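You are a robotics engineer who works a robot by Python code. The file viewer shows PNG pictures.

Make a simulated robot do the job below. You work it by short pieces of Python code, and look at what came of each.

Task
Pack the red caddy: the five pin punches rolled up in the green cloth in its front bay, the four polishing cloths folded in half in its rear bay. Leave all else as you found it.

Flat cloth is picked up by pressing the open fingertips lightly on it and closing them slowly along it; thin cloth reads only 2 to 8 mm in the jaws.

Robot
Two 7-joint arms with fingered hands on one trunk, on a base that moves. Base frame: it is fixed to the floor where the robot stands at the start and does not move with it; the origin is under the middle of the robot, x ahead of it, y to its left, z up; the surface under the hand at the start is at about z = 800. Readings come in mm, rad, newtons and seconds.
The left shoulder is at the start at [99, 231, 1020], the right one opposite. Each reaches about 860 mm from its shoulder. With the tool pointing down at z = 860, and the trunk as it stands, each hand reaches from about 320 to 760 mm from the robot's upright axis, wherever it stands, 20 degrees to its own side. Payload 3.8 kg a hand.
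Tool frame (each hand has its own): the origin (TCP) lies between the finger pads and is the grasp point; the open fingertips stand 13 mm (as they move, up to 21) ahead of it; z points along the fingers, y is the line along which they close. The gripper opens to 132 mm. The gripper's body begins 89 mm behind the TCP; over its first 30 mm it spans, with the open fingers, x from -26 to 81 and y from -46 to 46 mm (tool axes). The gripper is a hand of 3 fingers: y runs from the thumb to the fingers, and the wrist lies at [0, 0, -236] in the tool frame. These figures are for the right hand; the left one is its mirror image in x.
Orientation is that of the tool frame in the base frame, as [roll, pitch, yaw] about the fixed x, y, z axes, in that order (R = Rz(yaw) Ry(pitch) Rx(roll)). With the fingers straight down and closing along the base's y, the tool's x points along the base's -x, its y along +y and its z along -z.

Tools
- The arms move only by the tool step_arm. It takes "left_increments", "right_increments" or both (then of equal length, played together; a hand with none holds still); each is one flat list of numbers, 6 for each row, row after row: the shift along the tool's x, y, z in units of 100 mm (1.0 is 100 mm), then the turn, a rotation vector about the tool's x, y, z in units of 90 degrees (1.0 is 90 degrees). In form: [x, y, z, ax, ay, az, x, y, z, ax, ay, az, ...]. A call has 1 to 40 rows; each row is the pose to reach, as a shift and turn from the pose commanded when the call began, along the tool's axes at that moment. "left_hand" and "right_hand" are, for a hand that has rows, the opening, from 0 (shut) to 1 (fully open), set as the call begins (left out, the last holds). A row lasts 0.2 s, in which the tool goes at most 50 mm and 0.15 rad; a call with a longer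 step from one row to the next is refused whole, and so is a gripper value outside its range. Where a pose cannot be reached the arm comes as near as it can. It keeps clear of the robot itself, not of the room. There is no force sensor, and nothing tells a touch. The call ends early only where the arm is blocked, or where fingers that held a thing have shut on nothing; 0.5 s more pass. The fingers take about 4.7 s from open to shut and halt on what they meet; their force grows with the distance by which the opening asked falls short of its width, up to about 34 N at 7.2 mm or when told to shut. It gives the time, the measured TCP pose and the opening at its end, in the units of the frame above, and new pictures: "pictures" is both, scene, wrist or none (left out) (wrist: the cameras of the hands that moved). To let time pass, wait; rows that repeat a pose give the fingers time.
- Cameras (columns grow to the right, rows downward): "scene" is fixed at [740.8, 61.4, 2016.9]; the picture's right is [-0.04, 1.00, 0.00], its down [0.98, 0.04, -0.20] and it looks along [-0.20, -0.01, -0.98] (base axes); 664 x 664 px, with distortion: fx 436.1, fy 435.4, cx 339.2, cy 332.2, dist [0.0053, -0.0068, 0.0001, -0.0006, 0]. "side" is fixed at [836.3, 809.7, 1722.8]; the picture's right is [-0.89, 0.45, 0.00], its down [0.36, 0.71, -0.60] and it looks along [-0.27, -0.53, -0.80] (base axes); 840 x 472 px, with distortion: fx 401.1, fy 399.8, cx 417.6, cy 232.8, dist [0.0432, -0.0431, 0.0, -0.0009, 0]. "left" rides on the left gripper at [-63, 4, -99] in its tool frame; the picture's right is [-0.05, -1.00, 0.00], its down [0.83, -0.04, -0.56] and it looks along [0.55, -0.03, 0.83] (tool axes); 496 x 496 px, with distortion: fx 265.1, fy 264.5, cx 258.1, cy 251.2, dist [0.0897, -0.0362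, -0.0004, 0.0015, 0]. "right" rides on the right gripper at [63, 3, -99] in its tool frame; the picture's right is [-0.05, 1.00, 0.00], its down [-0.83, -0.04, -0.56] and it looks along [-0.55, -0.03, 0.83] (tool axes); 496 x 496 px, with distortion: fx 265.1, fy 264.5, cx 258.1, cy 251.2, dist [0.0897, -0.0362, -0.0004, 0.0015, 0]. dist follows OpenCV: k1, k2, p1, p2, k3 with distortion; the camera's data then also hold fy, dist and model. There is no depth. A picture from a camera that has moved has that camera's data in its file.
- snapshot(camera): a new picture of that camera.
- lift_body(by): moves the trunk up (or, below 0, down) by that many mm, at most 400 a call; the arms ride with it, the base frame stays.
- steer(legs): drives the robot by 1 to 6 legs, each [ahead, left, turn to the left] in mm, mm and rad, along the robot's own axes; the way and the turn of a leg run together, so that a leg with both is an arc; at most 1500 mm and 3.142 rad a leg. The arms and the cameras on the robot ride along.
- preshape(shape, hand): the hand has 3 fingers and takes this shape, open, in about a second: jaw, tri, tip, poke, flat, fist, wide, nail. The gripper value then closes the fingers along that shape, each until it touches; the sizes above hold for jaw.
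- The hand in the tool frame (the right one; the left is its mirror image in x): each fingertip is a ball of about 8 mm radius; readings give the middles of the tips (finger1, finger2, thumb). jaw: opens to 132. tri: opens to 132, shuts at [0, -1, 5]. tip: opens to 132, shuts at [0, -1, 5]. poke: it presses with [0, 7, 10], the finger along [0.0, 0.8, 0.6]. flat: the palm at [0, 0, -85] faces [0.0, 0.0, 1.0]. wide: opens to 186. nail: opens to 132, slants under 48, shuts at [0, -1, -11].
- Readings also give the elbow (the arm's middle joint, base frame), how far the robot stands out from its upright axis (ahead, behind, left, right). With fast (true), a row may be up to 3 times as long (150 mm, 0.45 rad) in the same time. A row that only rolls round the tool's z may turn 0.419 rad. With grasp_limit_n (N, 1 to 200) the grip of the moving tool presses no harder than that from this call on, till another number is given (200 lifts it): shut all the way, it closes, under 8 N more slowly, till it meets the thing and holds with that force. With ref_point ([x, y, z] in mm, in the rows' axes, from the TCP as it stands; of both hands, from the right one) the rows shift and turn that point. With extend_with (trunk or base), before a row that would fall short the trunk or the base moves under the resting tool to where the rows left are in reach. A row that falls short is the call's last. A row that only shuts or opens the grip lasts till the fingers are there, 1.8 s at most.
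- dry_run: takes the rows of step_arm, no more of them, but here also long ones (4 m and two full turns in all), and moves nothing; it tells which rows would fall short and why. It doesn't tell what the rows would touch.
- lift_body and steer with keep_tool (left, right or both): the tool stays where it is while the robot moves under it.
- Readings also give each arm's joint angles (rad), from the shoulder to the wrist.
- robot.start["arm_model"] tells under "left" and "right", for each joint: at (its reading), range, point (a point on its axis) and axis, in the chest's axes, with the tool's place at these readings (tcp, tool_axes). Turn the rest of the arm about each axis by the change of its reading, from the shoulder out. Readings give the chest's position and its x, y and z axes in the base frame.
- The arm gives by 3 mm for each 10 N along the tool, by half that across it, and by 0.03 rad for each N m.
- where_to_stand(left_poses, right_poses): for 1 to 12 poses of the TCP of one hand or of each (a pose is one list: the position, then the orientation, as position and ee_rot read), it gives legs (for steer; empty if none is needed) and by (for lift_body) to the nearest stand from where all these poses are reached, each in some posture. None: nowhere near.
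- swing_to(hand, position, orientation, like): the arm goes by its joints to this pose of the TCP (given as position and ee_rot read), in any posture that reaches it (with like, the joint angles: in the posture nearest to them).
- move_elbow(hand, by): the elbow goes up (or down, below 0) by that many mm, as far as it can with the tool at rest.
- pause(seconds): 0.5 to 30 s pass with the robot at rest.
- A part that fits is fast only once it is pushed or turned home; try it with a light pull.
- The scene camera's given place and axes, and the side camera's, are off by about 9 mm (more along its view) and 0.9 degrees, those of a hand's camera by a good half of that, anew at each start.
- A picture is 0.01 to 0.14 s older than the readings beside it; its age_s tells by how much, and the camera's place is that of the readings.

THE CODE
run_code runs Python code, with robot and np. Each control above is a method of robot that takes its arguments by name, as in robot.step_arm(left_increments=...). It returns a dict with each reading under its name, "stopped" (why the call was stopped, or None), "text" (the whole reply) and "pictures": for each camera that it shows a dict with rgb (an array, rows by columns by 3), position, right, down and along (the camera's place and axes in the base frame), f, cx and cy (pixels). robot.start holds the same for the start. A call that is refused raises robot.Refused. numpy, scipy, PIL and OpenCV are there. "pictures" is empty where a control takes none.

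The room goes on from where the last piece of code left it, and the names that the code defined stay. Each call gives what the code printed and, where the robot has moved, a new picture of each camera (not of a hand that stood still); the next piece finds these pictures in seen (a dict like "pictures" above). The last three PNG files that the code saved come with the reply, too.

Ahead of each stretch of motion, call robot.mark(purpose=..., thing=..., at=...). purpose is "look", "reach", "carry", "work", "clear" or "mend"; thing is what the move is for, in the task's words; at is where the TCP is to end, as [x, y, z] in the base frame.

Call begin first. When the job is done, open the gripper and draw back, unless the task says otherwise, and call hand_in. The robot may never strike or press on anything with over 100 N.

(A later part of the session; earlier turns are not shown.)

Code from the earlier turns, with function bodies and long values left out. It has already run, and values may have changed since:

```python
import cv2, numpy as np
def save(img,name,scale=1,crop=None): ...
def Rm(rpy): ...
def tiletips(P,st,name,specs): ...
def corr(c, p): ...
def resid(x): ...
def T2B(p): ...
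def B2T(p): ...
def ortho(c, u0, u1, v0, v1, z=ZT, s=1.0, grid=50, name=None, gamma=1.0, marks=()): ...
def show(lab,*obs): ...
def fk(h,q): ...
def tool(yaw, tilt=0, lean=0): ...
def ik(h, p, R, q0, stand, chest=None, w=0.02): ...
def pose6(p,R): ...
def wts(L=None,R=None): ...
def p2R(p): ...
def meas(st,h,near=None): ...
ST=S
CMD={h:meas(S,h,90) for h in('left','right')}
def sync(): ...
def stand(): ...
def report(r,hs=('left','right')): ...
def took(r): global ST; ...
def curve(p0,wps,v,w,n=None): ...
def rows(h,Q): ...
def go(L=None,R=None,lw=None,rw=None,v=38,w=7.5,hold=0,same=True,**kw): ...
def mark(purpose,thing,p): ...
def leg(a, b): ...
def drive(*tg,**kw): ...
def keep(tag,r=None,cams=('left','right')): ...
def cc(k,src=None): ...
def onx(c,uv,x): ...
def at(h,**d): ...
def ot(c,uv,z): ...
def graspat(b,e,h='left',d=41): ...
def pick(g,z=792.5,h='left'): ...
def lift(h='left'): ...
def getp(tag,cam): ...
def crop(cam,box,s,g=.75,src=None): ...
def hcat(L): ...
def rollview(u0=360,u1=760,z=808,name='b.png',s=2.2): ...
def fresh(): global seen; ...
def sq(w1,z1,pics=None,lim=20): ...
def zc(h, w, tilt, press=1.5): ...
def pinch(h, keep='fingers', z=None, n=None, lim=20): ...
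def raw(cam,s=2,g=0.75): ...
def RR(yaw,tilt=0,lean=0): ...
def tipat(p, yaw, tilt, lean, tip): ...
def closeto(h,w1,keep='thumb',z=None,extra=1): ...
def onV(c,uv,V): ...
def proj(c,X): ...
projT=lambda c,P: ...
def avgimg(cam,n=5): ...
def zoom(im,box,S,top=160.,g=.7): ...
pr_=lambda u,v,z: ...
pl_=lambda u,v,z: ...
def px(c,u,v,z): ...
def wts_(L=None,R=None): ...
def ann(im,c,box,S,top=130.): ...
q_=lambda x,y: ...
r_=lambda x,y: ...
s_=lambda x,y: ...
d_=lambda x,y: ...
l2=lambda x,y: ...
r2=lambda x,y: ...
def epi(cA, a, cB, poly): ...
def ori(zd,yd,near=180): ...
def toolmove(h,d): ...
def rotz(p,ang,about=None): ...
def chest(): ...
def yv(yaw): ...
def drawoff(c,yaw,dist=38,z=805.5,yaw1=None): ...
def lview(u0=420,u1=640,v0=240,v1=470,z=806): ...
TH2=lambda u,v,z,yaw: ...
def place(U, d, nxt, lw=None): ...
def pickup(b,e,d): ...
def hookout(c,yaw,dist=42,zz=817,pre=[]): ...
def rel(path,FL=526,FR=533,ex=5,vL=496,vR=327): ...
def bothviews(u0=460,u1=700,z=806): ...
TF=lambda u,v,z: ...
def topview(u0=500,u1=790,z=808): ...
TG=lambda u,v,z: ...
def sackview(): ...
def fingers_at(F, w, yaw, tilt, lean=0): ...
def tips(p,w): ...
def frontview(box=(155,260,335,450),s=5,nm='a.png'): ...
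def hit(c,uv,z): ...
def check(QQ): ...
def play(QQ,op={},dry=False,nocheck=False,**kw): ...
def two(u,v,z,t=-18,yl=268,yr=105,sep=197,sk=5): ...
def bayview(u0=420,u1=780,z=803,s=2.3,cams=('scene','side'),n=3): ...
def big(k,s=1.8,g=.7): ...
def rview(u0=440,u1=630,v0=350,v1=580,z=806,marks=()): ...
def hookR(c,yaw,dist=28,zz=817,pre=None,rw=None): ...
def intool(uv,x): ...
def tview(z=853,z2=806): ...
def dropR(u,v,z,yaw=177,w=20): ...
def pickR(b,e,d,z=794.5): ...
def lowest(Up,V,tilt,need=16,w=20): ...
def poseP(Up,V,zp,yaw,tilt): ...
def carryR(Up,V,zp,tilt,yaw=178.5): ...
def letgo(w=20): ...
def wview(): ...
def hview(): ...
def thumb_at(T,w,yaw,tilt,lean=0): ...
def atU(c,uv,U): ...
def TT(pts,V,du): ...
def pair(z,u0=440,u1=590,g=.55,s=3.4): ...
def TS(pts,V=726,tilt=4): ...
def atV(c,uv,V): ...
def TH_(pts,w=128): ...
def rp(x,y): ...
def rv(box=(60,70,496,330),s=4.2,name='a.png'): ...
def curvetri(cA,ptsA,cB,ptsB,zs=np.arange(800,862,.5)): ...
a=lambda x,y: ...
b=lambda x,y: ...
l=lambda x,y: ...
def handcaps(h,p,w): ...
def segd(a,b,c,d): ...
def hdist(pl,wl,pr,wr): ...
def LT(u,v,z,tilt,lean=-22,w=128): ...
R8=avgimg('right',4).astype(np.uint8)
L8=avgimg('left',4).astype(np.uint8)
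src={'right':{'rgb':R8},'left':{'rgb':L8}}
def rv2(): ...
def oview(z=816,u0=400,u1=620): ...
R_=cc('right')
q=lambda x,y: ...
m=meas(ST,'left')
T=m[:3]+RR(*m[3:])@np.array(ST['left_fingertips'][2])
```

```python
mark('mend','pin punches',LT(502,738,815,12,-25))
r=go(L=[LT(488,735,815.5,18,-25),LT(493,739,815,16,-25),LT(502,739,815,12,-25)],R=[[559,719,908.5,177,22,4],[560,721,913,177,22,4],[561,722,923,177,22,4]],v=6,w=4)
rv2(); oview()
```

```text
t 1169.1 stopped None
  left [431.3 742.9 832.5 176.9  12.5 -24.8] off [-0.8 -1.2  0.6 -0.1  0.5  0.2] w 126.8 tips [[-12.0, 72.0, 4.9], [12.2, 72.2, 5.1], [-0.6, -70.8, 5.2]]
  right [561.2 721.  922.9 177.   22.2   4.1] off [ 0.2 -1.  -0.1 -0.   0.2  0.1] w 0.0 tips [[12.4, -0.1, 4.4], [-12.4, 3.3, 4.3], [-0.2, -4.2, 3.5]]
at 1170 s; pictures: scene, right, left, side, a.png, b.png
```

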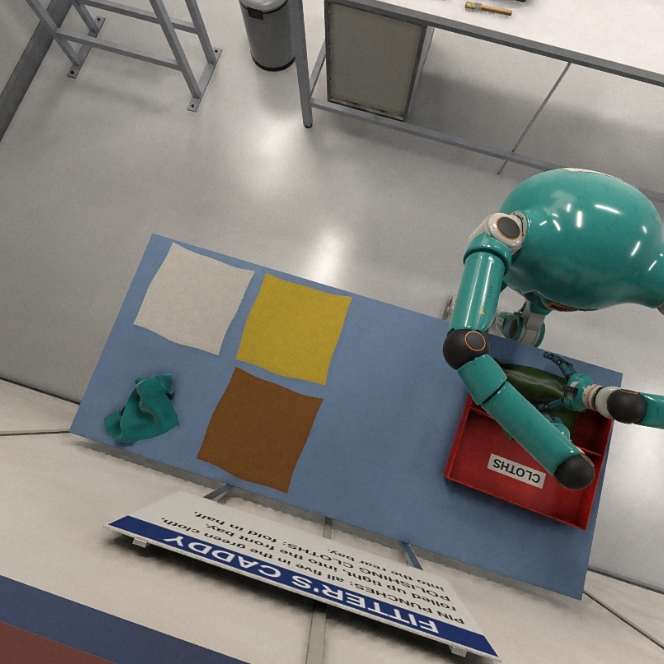

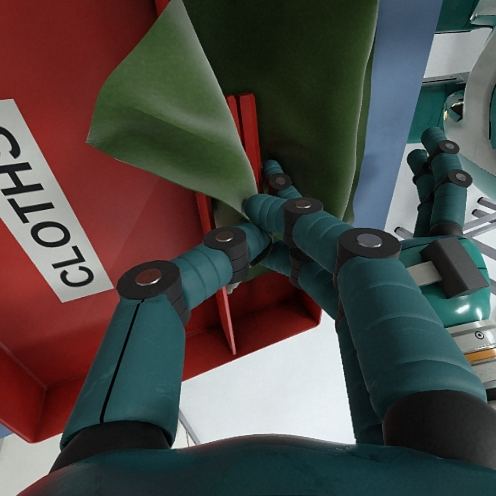

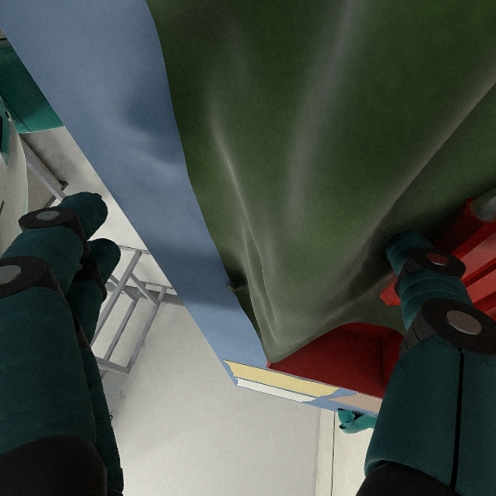

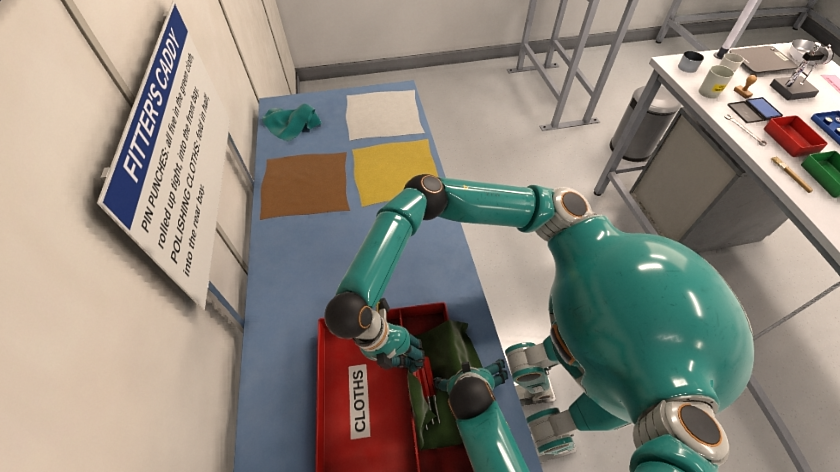

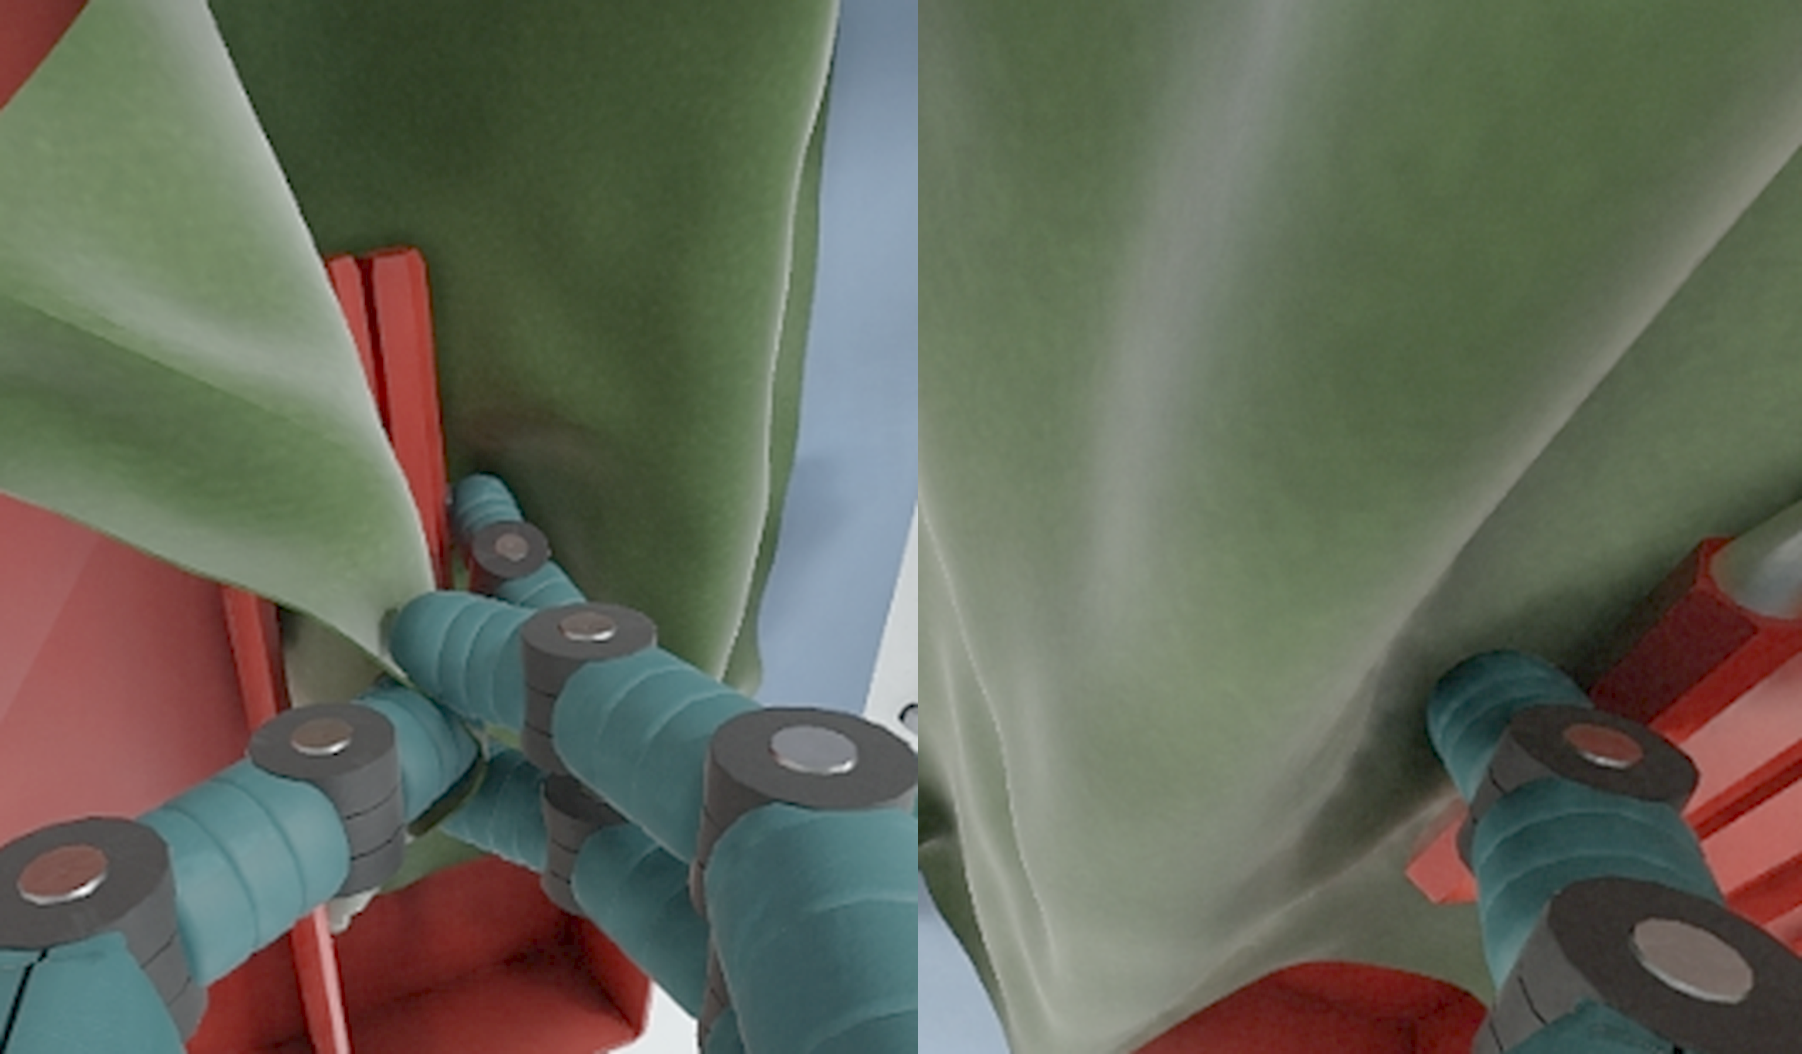

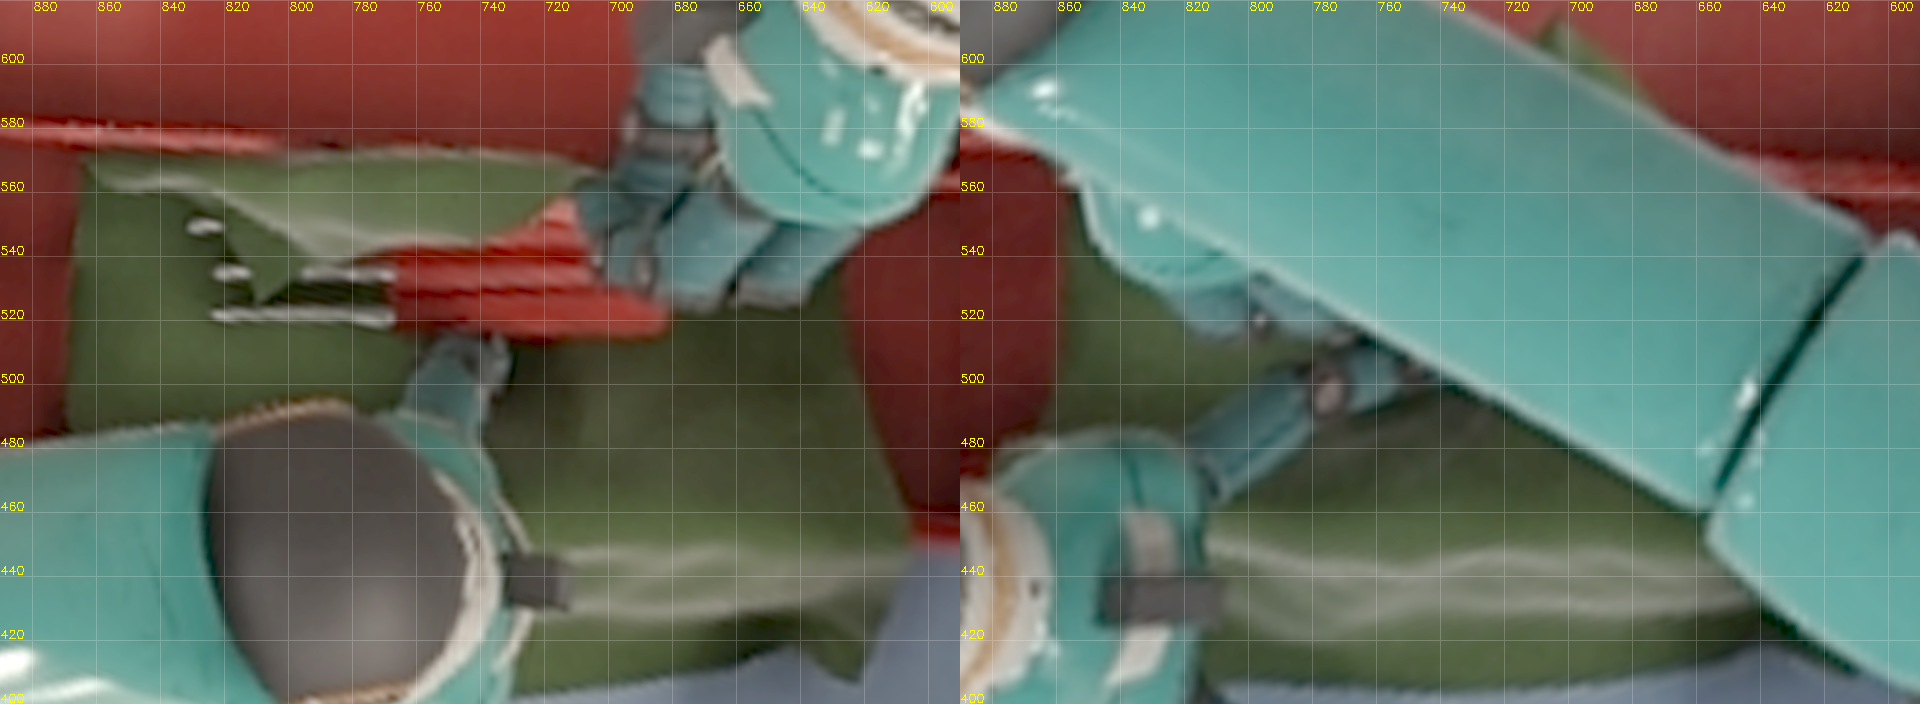

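```python
WL=[LT(496,740,818,14,-25),LT(490,752,850,16,-25),LT(505,800,890,12,-20),[490,885,915,177,2,-12]]
WR=[[558,722,918,177,20,4],[548,722,915,177,12,2],[525,722,908,177,-2,0],[503,722,888,177,-10,0]]
QL=curve(CMD['left'],WL,22,6); QR=curve(CMD['right'],WR,12,5)
k=max(0,len(QL)+2-len(QR)); QR2=np.vstack([[CMD['right']]]*k+[QR]) if k else QR
n=len(QR2); QL2=np.vstack([QL]+[QL[-1:]]*(n-len(QL)))
print(len(QL),len(QR),[hdist(a_,128,b_,0)[0] for a_,b_ in zip(QL2,QR2)])
mark('work','green cloth',WR[-1])
r=play({'left':QL2,'right':QR2})
wview()
```

```text
12 10 [np.float64(57.8), np.float64(57.6), np.float64(53.1), np.float64(54.8), np.float64(56.7), np.float64(62.2), np.float64(70.1), np.float64(82.6), np.float64(96.6), np.float64(100.4), np.float64(105.7), np.float64(108.1), np.float64(108.7), np.float64(109.2)]
t 1172.9 stopped None
  left [490.5 883.7 915.6 177.    1.9 -12. ] off [ 0.5 -1.3  0.6  0.  -0.1 -0. ] w 128.7 tips [[-12.0, 72.0, 4.9], [12.2, 72.2, 5.1], [0.7, -73.4, 4.0]]
  right [503.6 721.3 887.2 177.   -9.9   0.3] off [ 0.6 -0.7 -0.8 -0.   0.1  0.3] w 0.0 tips [[12.1, 1.3, 4.9], [-11.9, 3.7, 3.8], [0.0, -2.7, 2.6]]
at 1174 s; pictures: scene, right, left, side, a.png, b.png
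```

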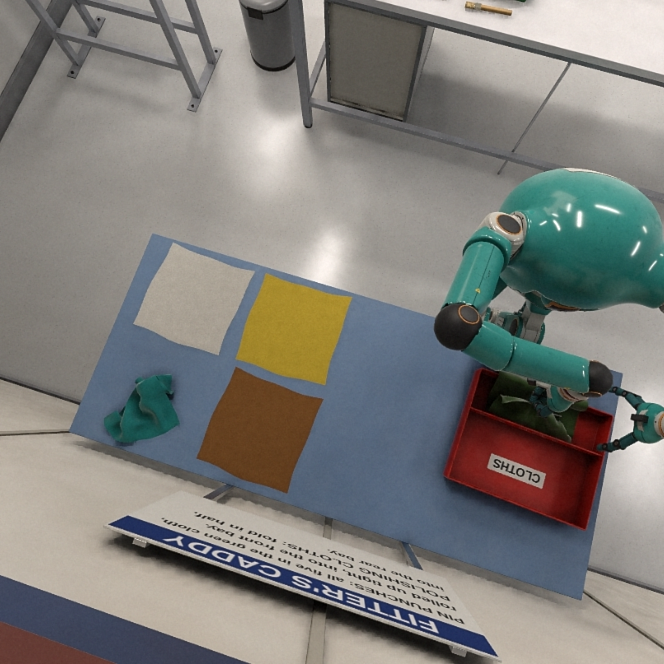

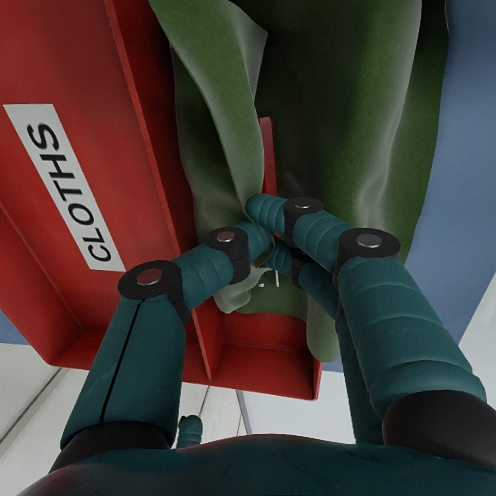

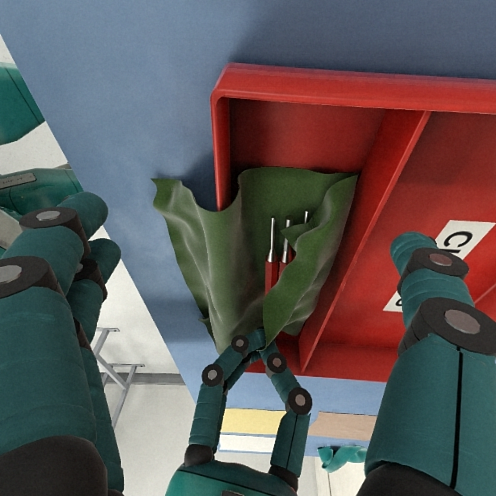

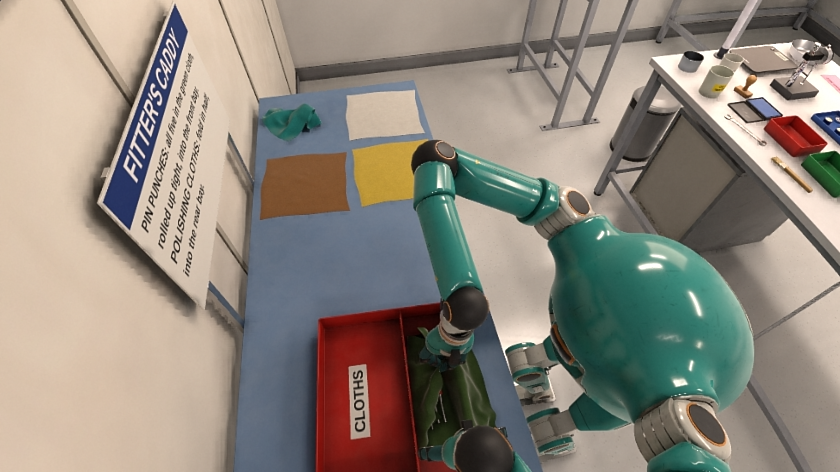

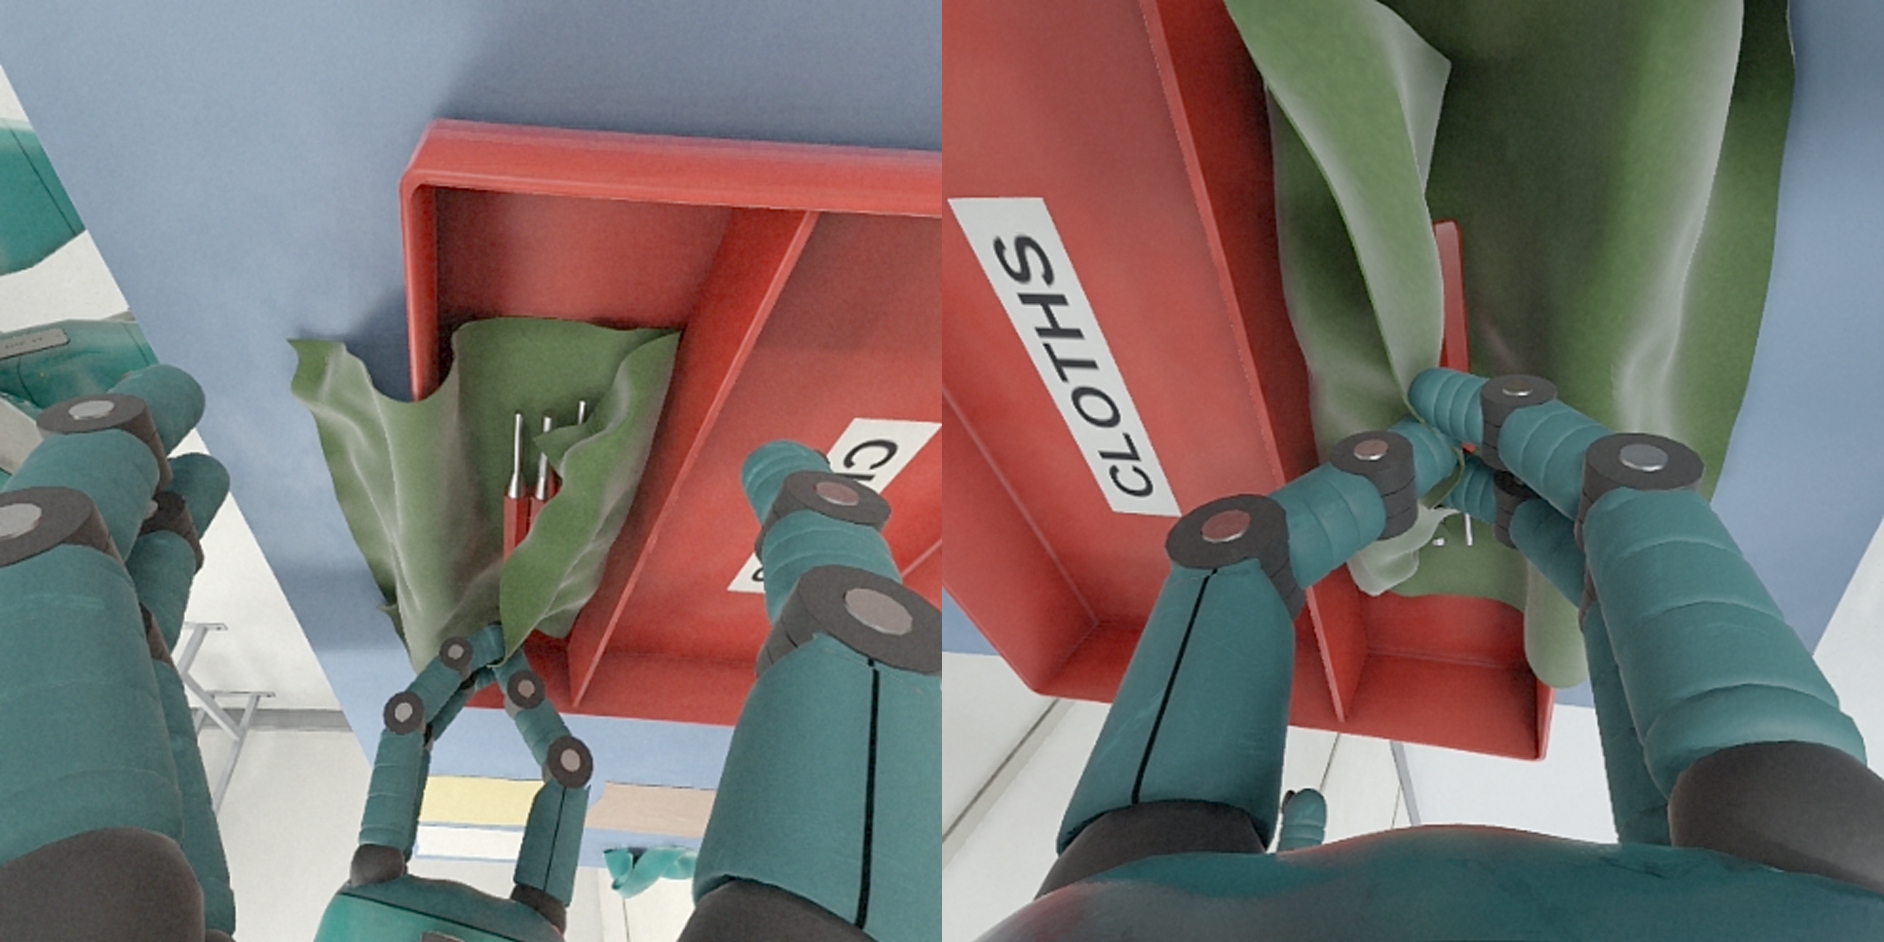

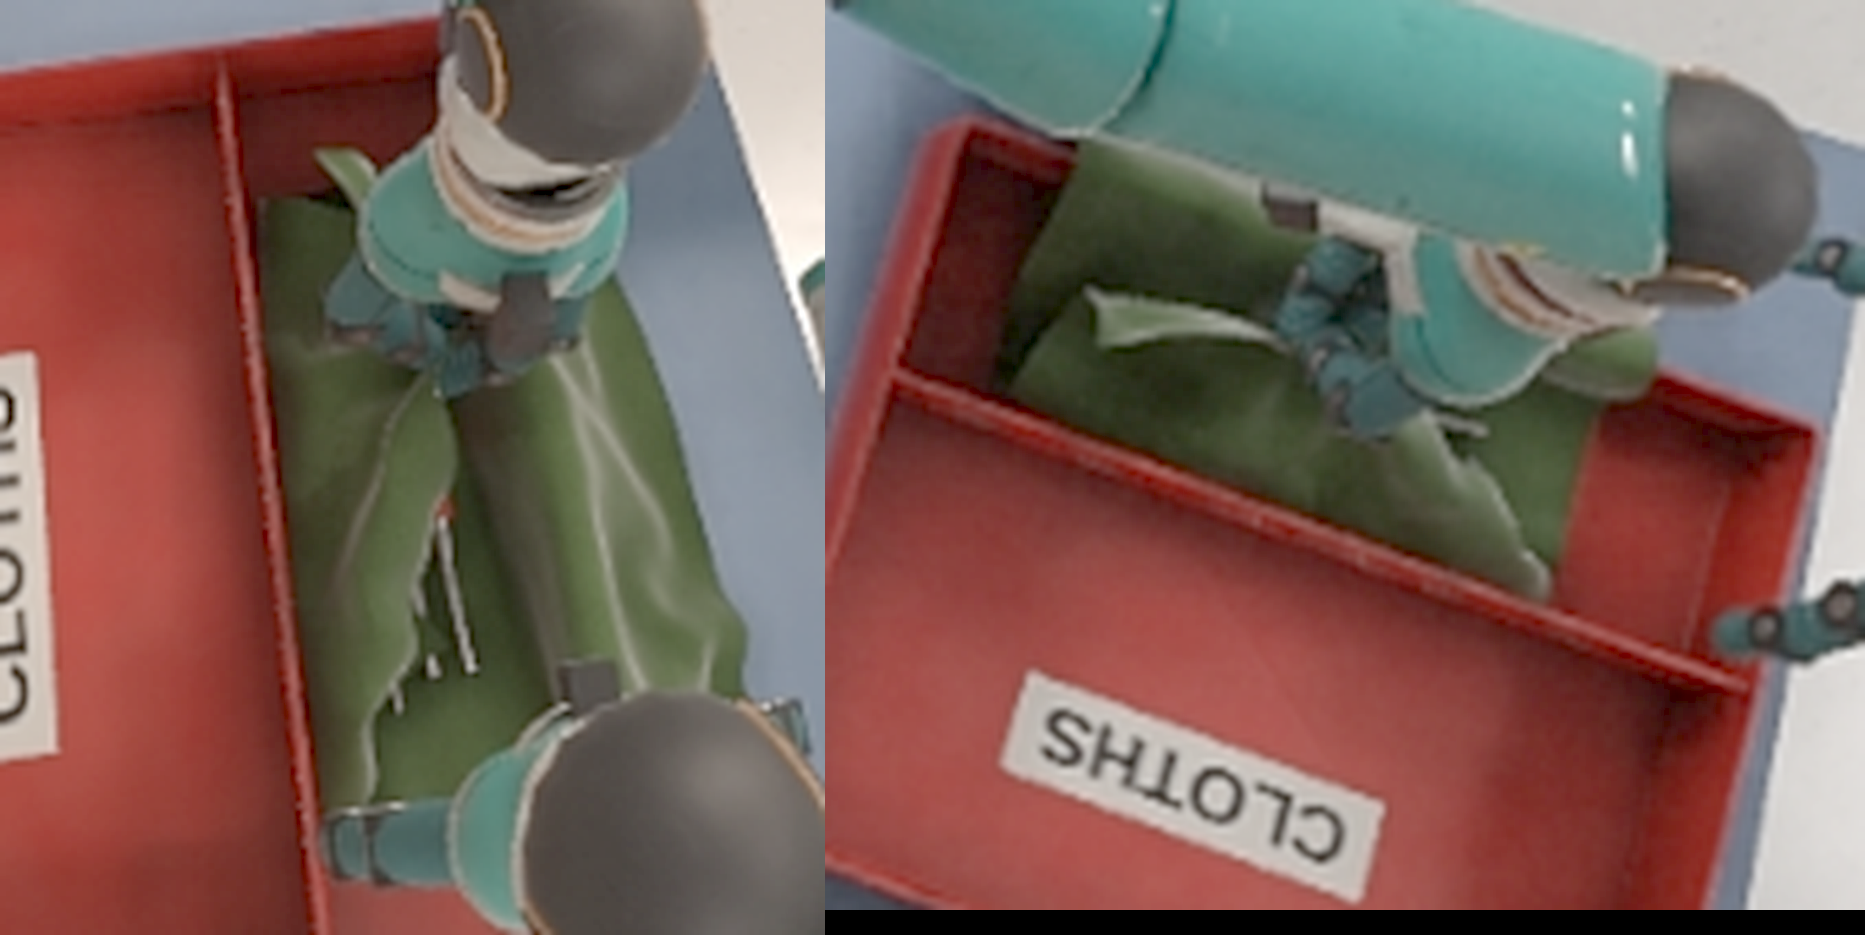

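```python
L8=avgimg('left',8).astype(np.uint8); R8=avgimg('right',8).astype(np.uint8); src={'left':{'rgb':L8},'right':{'rgb':R8}}
save(hcat([crop('left',(225,155,375,365),5.5,g=.6,src=src),crop('right',(190,235,310,335),8,g=.6,src=src)]),'a.png')
oview(z=825)
LA=dict(cc('left')); LA['rgb']=L8
```

```text
at 1174 s; pictures: a.png, b.png
```

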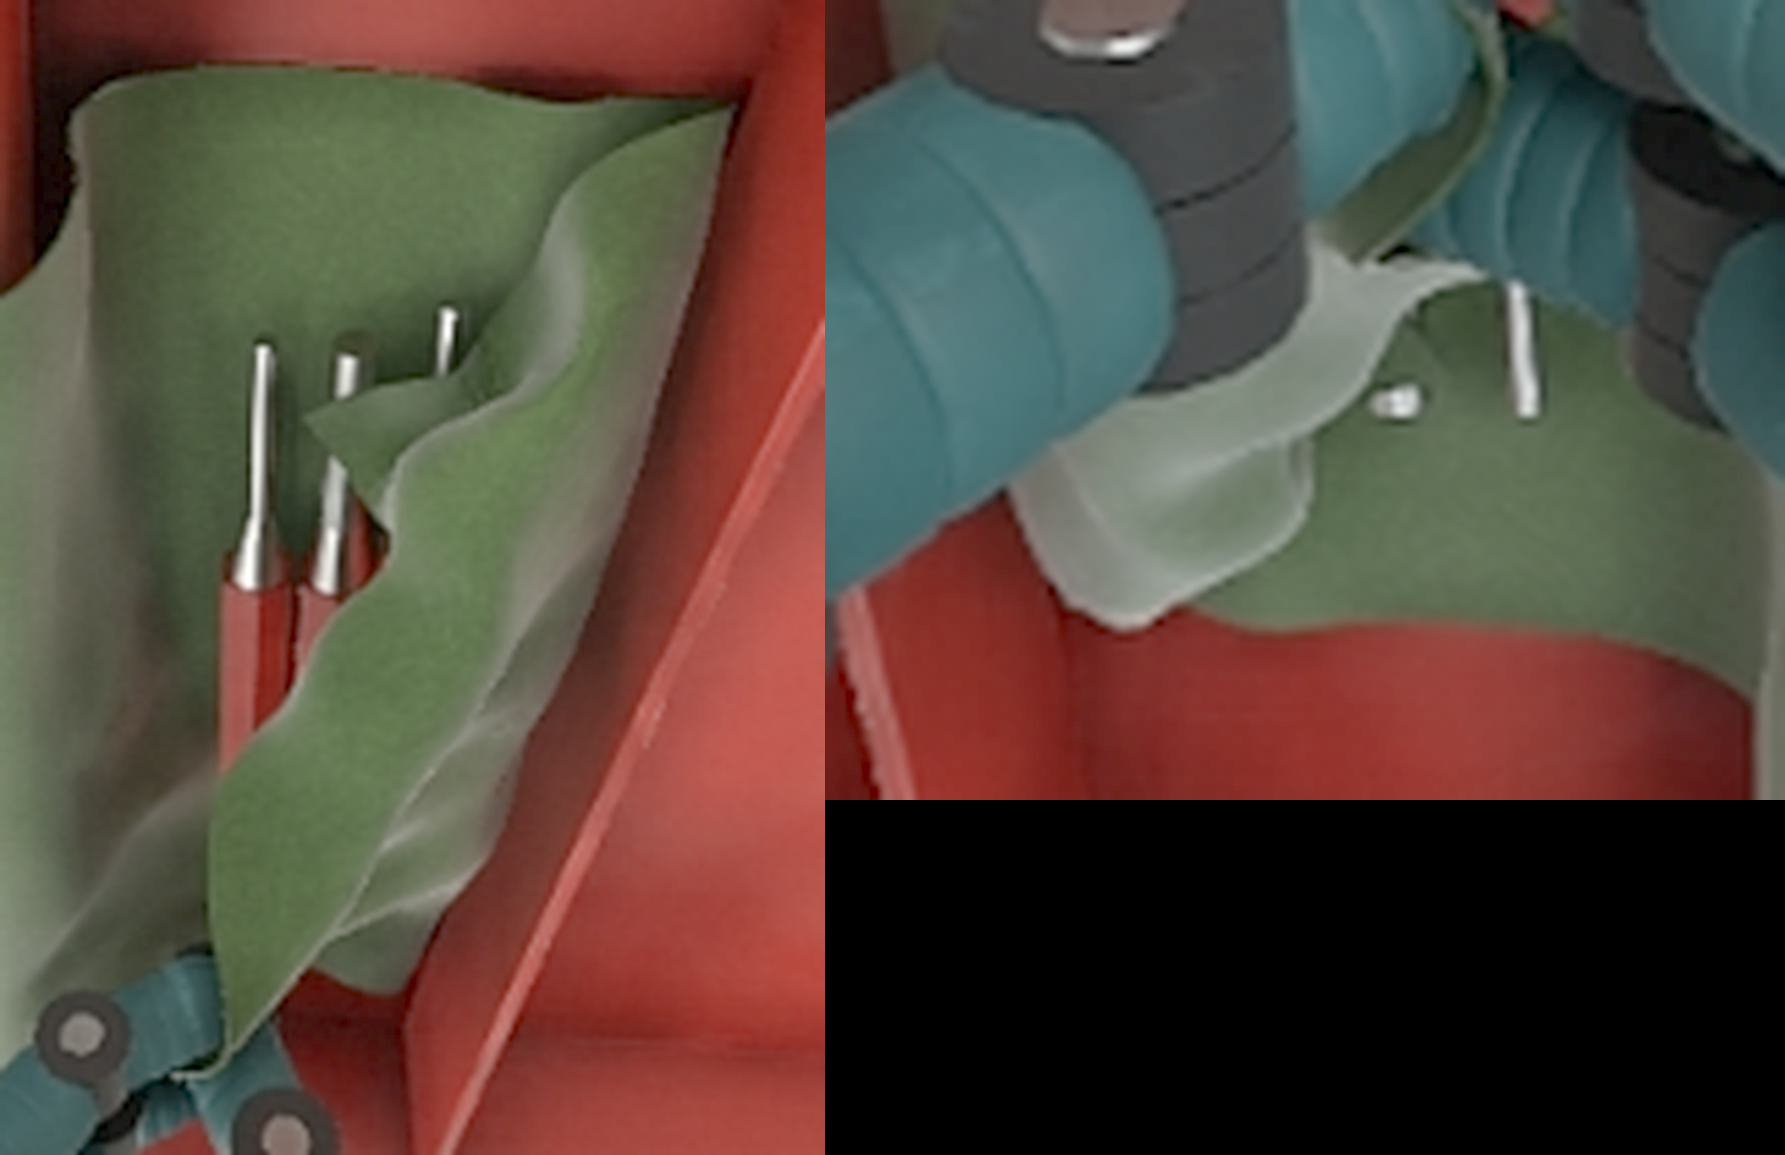

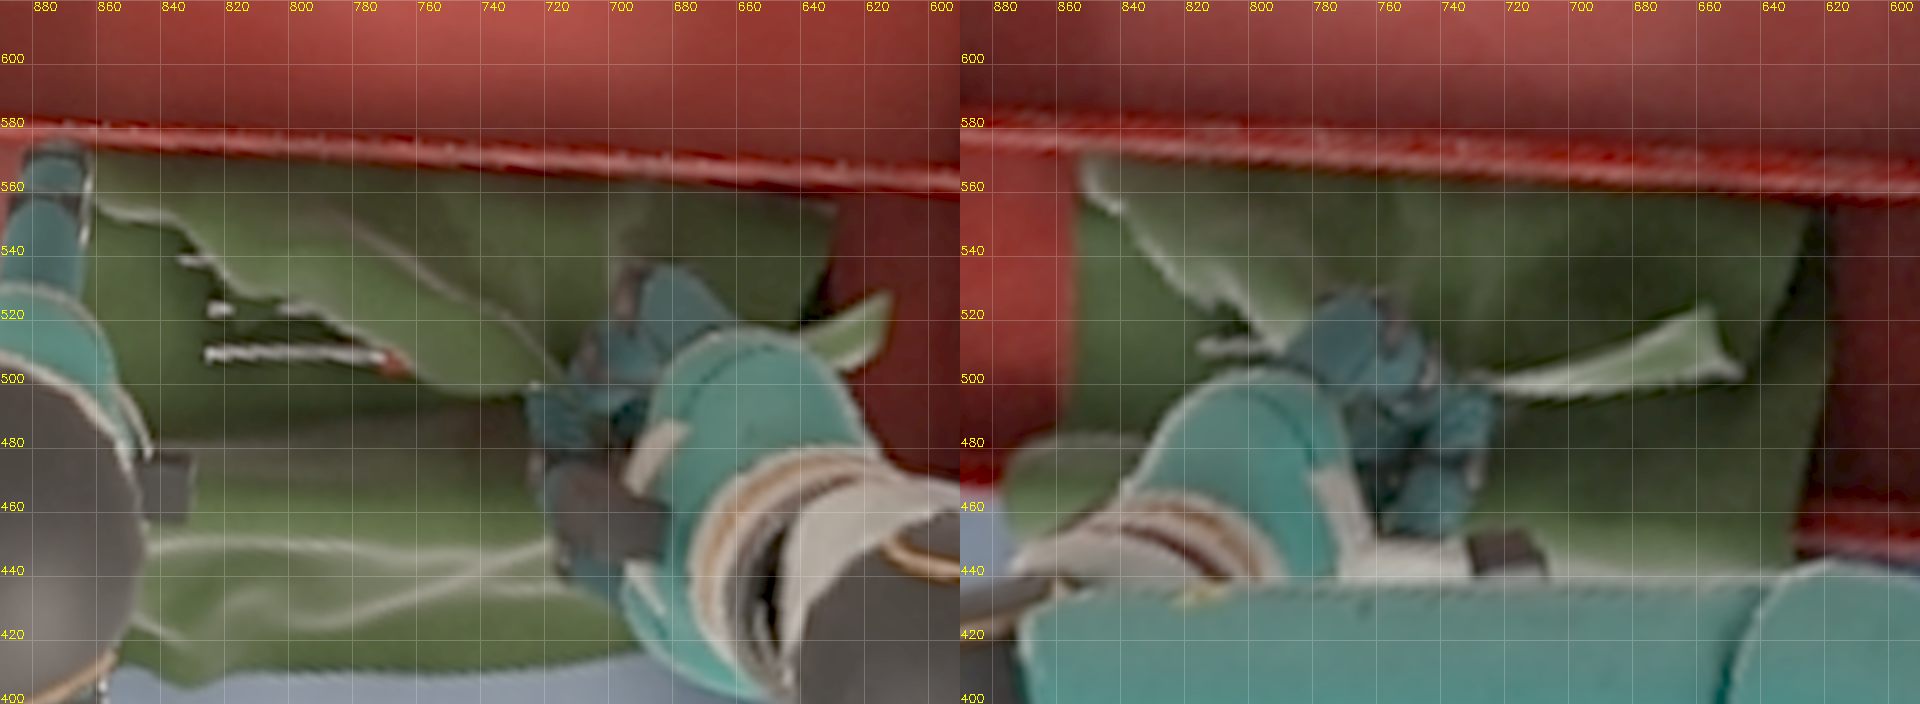

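```python
la=lambda x,y:(225+x/5.5,155+y/5.5)
Sd=cc('side'); Sc=cc('scene')
def sidepx(c,u,v,z): return proj(c,T2B(np.array([[u,v,z]],float)))[0]
# fold outline as seen from the side camera (ortho at z=825)
outl=[(556,860),(552,848),(551,835),(542,825),(535,820),(527,812),(526,798),(522,787),(512,772),(503,760),(497,745),(497,730)]
A=[sidepx(Sd,u-4.5,v,825) for u,v in outl]
print('fold'); curvetri(Sd,A,LA,[la(580,180),la(545,240),la(540,375),la(470,415),la(410,450),la(385,520),la(385,560),la(300,690),la(220,780)],zs=np.arange(800,895,.5))
outl2=[(560,850),(552,840),(540,833),(530,822),(525,815),(529,808),(520,800),(512,792)]
A2=[sidepx(Sc,u-4.5,v,825) for u,v in outl2]
print('fold/scene'); curvetri(Sc,A2,LA,[la(580,180),la(545,240),la(540,375),la(470,415),la(410,450),la(385,520),la(385,560)],zs=np.arange(800,895,.5))
print('tip',ot(LA,la(305,418),812),ot(LA,la(305,418),820))
for p in [la(263,345),la(348,352),la(449,312),la(257,585),la(328,592)]: print(ot(LA,p,810))
```

```text
fold
[547.7 847.9 809.5] 0.1
[545.8 834.1 804.5] 0.0
[541.8 831.  833.5] 0.1
[533.  823.1 833.5] 0.0
[525.1 815.4 833. ] 0.1
[522.4 802.6 835.5] 0.1
[522.2 800.3 842. ] 0.1
[510.  778.5 851. ] 0.0
[497.5 757.5 854.5] 0.0
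fold/scene
[547.3 848.9 811. ] 0.0
[542.7 842.3 816.5] 0.1
[541.7 831.4 834. ] 0.1
[532.8 824.  834.5] 0.0
[525.  815.9 833.5] 0.1
[522.7 801.1 834. ] 0.0
[522.6 797.6 839.5] 0.0
tip [510.4 803.  812. ] [509.8 810.  820. ]
[502.8 816.9 810. ]
[516.7 815.7 810. ]
[531.9 824.2 810. ]
[503.9 758.2 810. ]
[517.6 756.7 810. ]
at 1174 s; pictures: none, as the robot has not moved
```

```python
WL=[[505,858,905,152,-6,-12],[522,828,880,137,-11,-12],[526,821,850,135,-12,-12]]
QL=curve(CMD['left'],WL,8,3,n=19)
print([hdist(a_,max(24,128-5.6*i),CMD['right'],0)[0] for i,a_ in enumerate(QL)])
mark('mend','green cloth',WL[-1])
r=play({'left':QL},{'left':24})
def lv(box=(60,40,440,400),s=3.4):
    fresh(); L8=avgimg('left',4).astype(np.uint8); R8=avgimg('right',4).astype(np.uint8); src={'left':{'rgb':L8},'right':{'rgb':R8}}
    save(crop('left',box,s,g=.55,src=src),'a.png'); oview(z=830)
lv()
```

```text
[np.float64(107.5), np.float64(105.4), np.float64(102.9), np.float64(100.1), np.float64(97.0), np.float64(93.6), np.float64(90.0), np.float64(86.1), np.float64(82.1), np.float64(77.1), np.float64(70.3), np.float64(63.1), np.float64(56.9), np.float64(53.0), np.float64(51.5), np.float64(50.8), np.float64(50.8), np.float64(50.9), np.float64(51.0)]
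t 1177.8 stopped None
  left [526.7 819.6 850.8 134.9 -11.8 -11.9] off [ 0.7 -1.4  0.8 -0.1  0.2  0.1] w 24.2 tips [[-11.6, 18.9, 5.7], [12.0, 20.8, 5.6], [0.4, -21.0, 3.6]]
at 1178 s; pictures: scene, left, side, a.png, b.png
```

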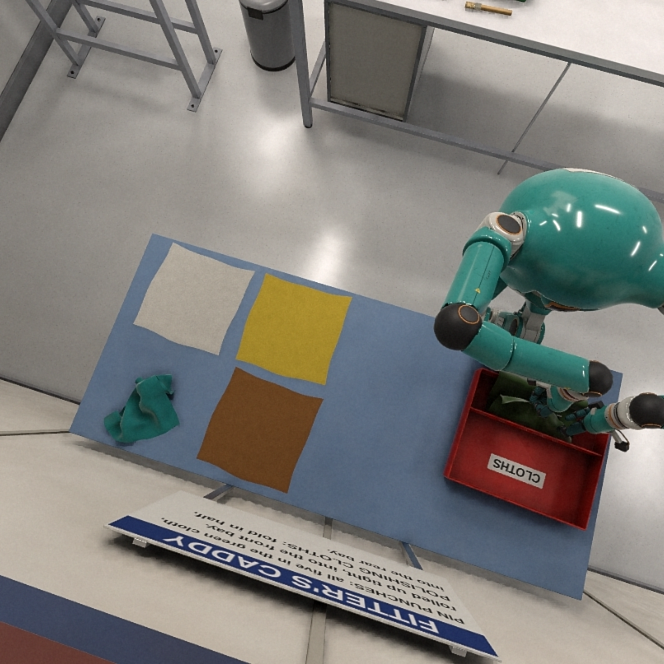

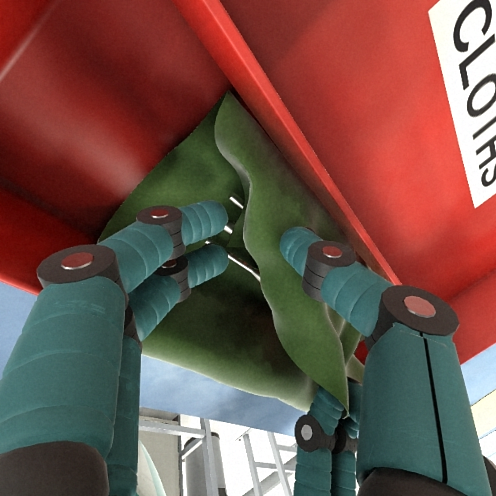

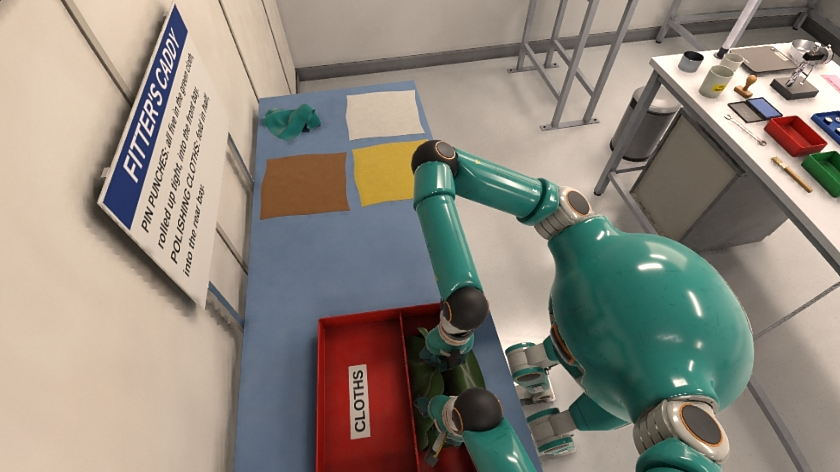

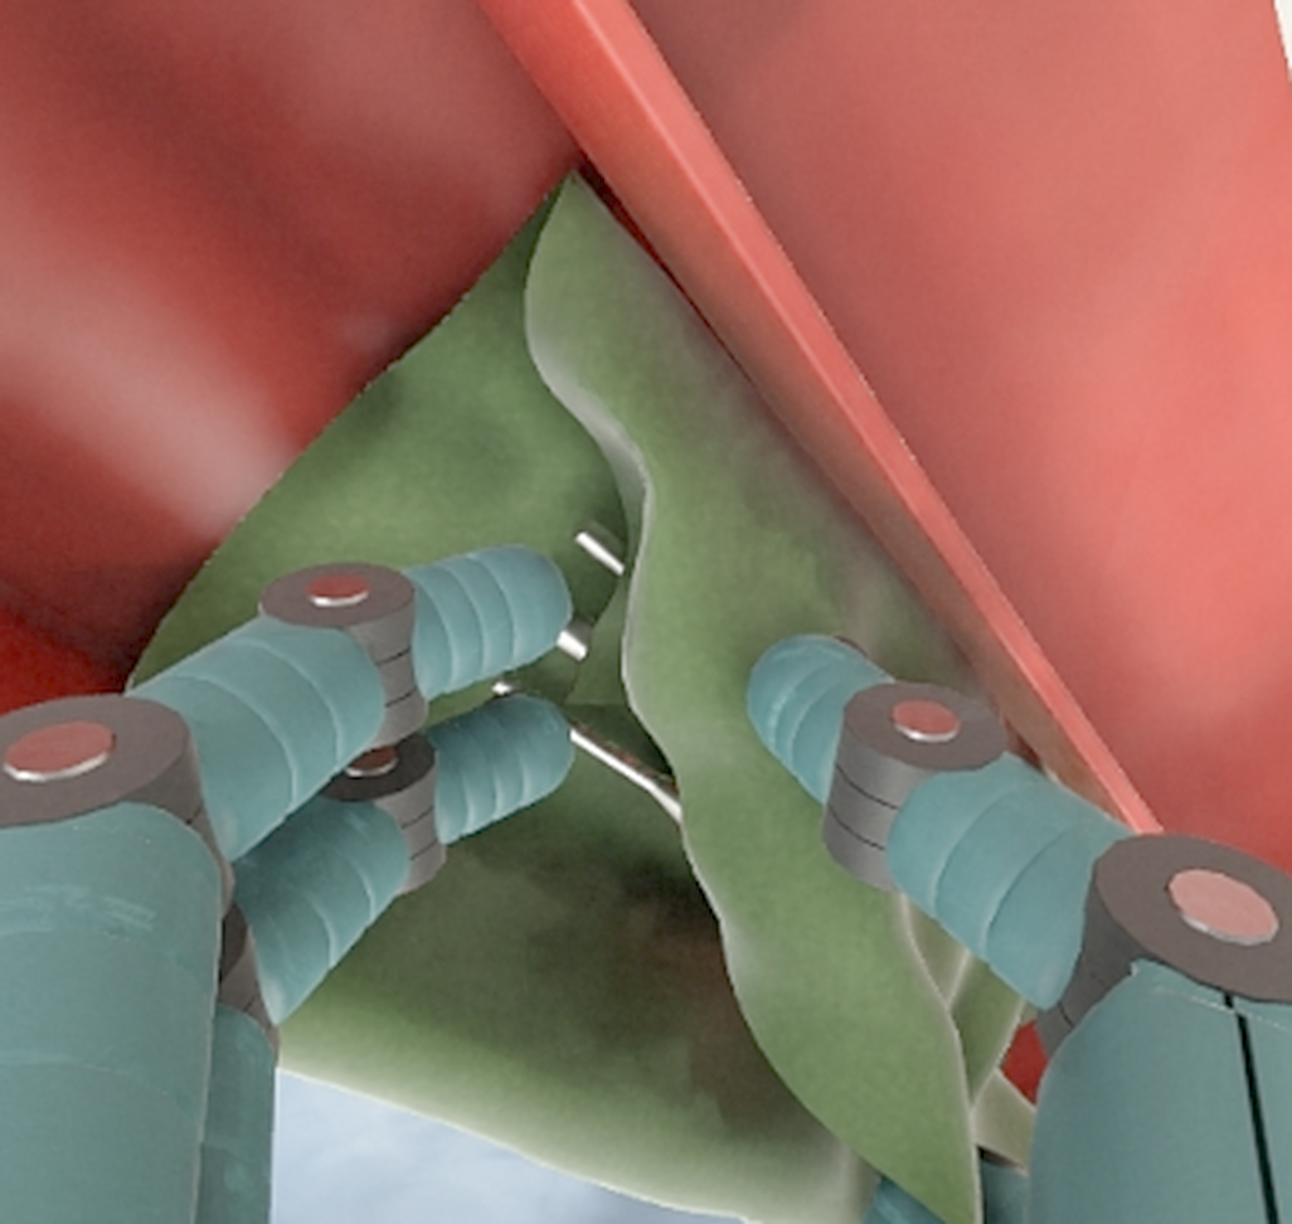

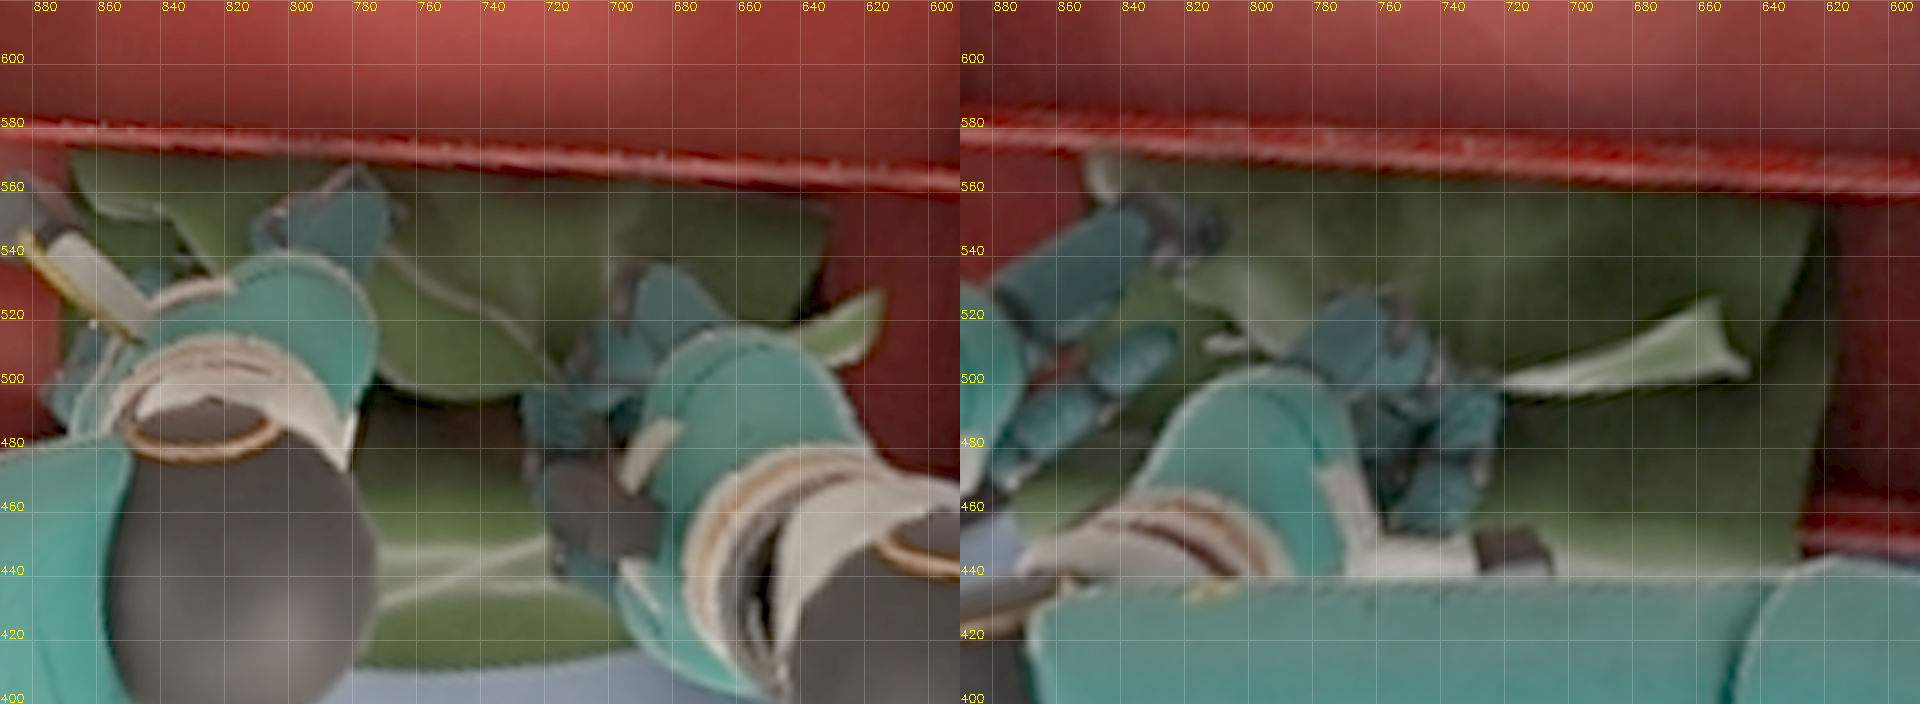

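```python
mark('mend','green cloth',(526,821,834))
r=go(L=[[526,821.5,833.5,135,-12,-12]],v=9)
lv()
```

```text
t 1179.0 stopped None
  left [526.6 820.4 833.6 134.9 -11.8 -11.9] off [ 0.6 -1.1  0.1 -0.1  0.2  0.1] w 24.2 tips [[-11.6, 18.9, 5.7], [12.0, 20.8, 5.6], [0.4, -21.0, 3.6]]
at 1179 s; pictures: scene, left, side, a.png, b.png
```

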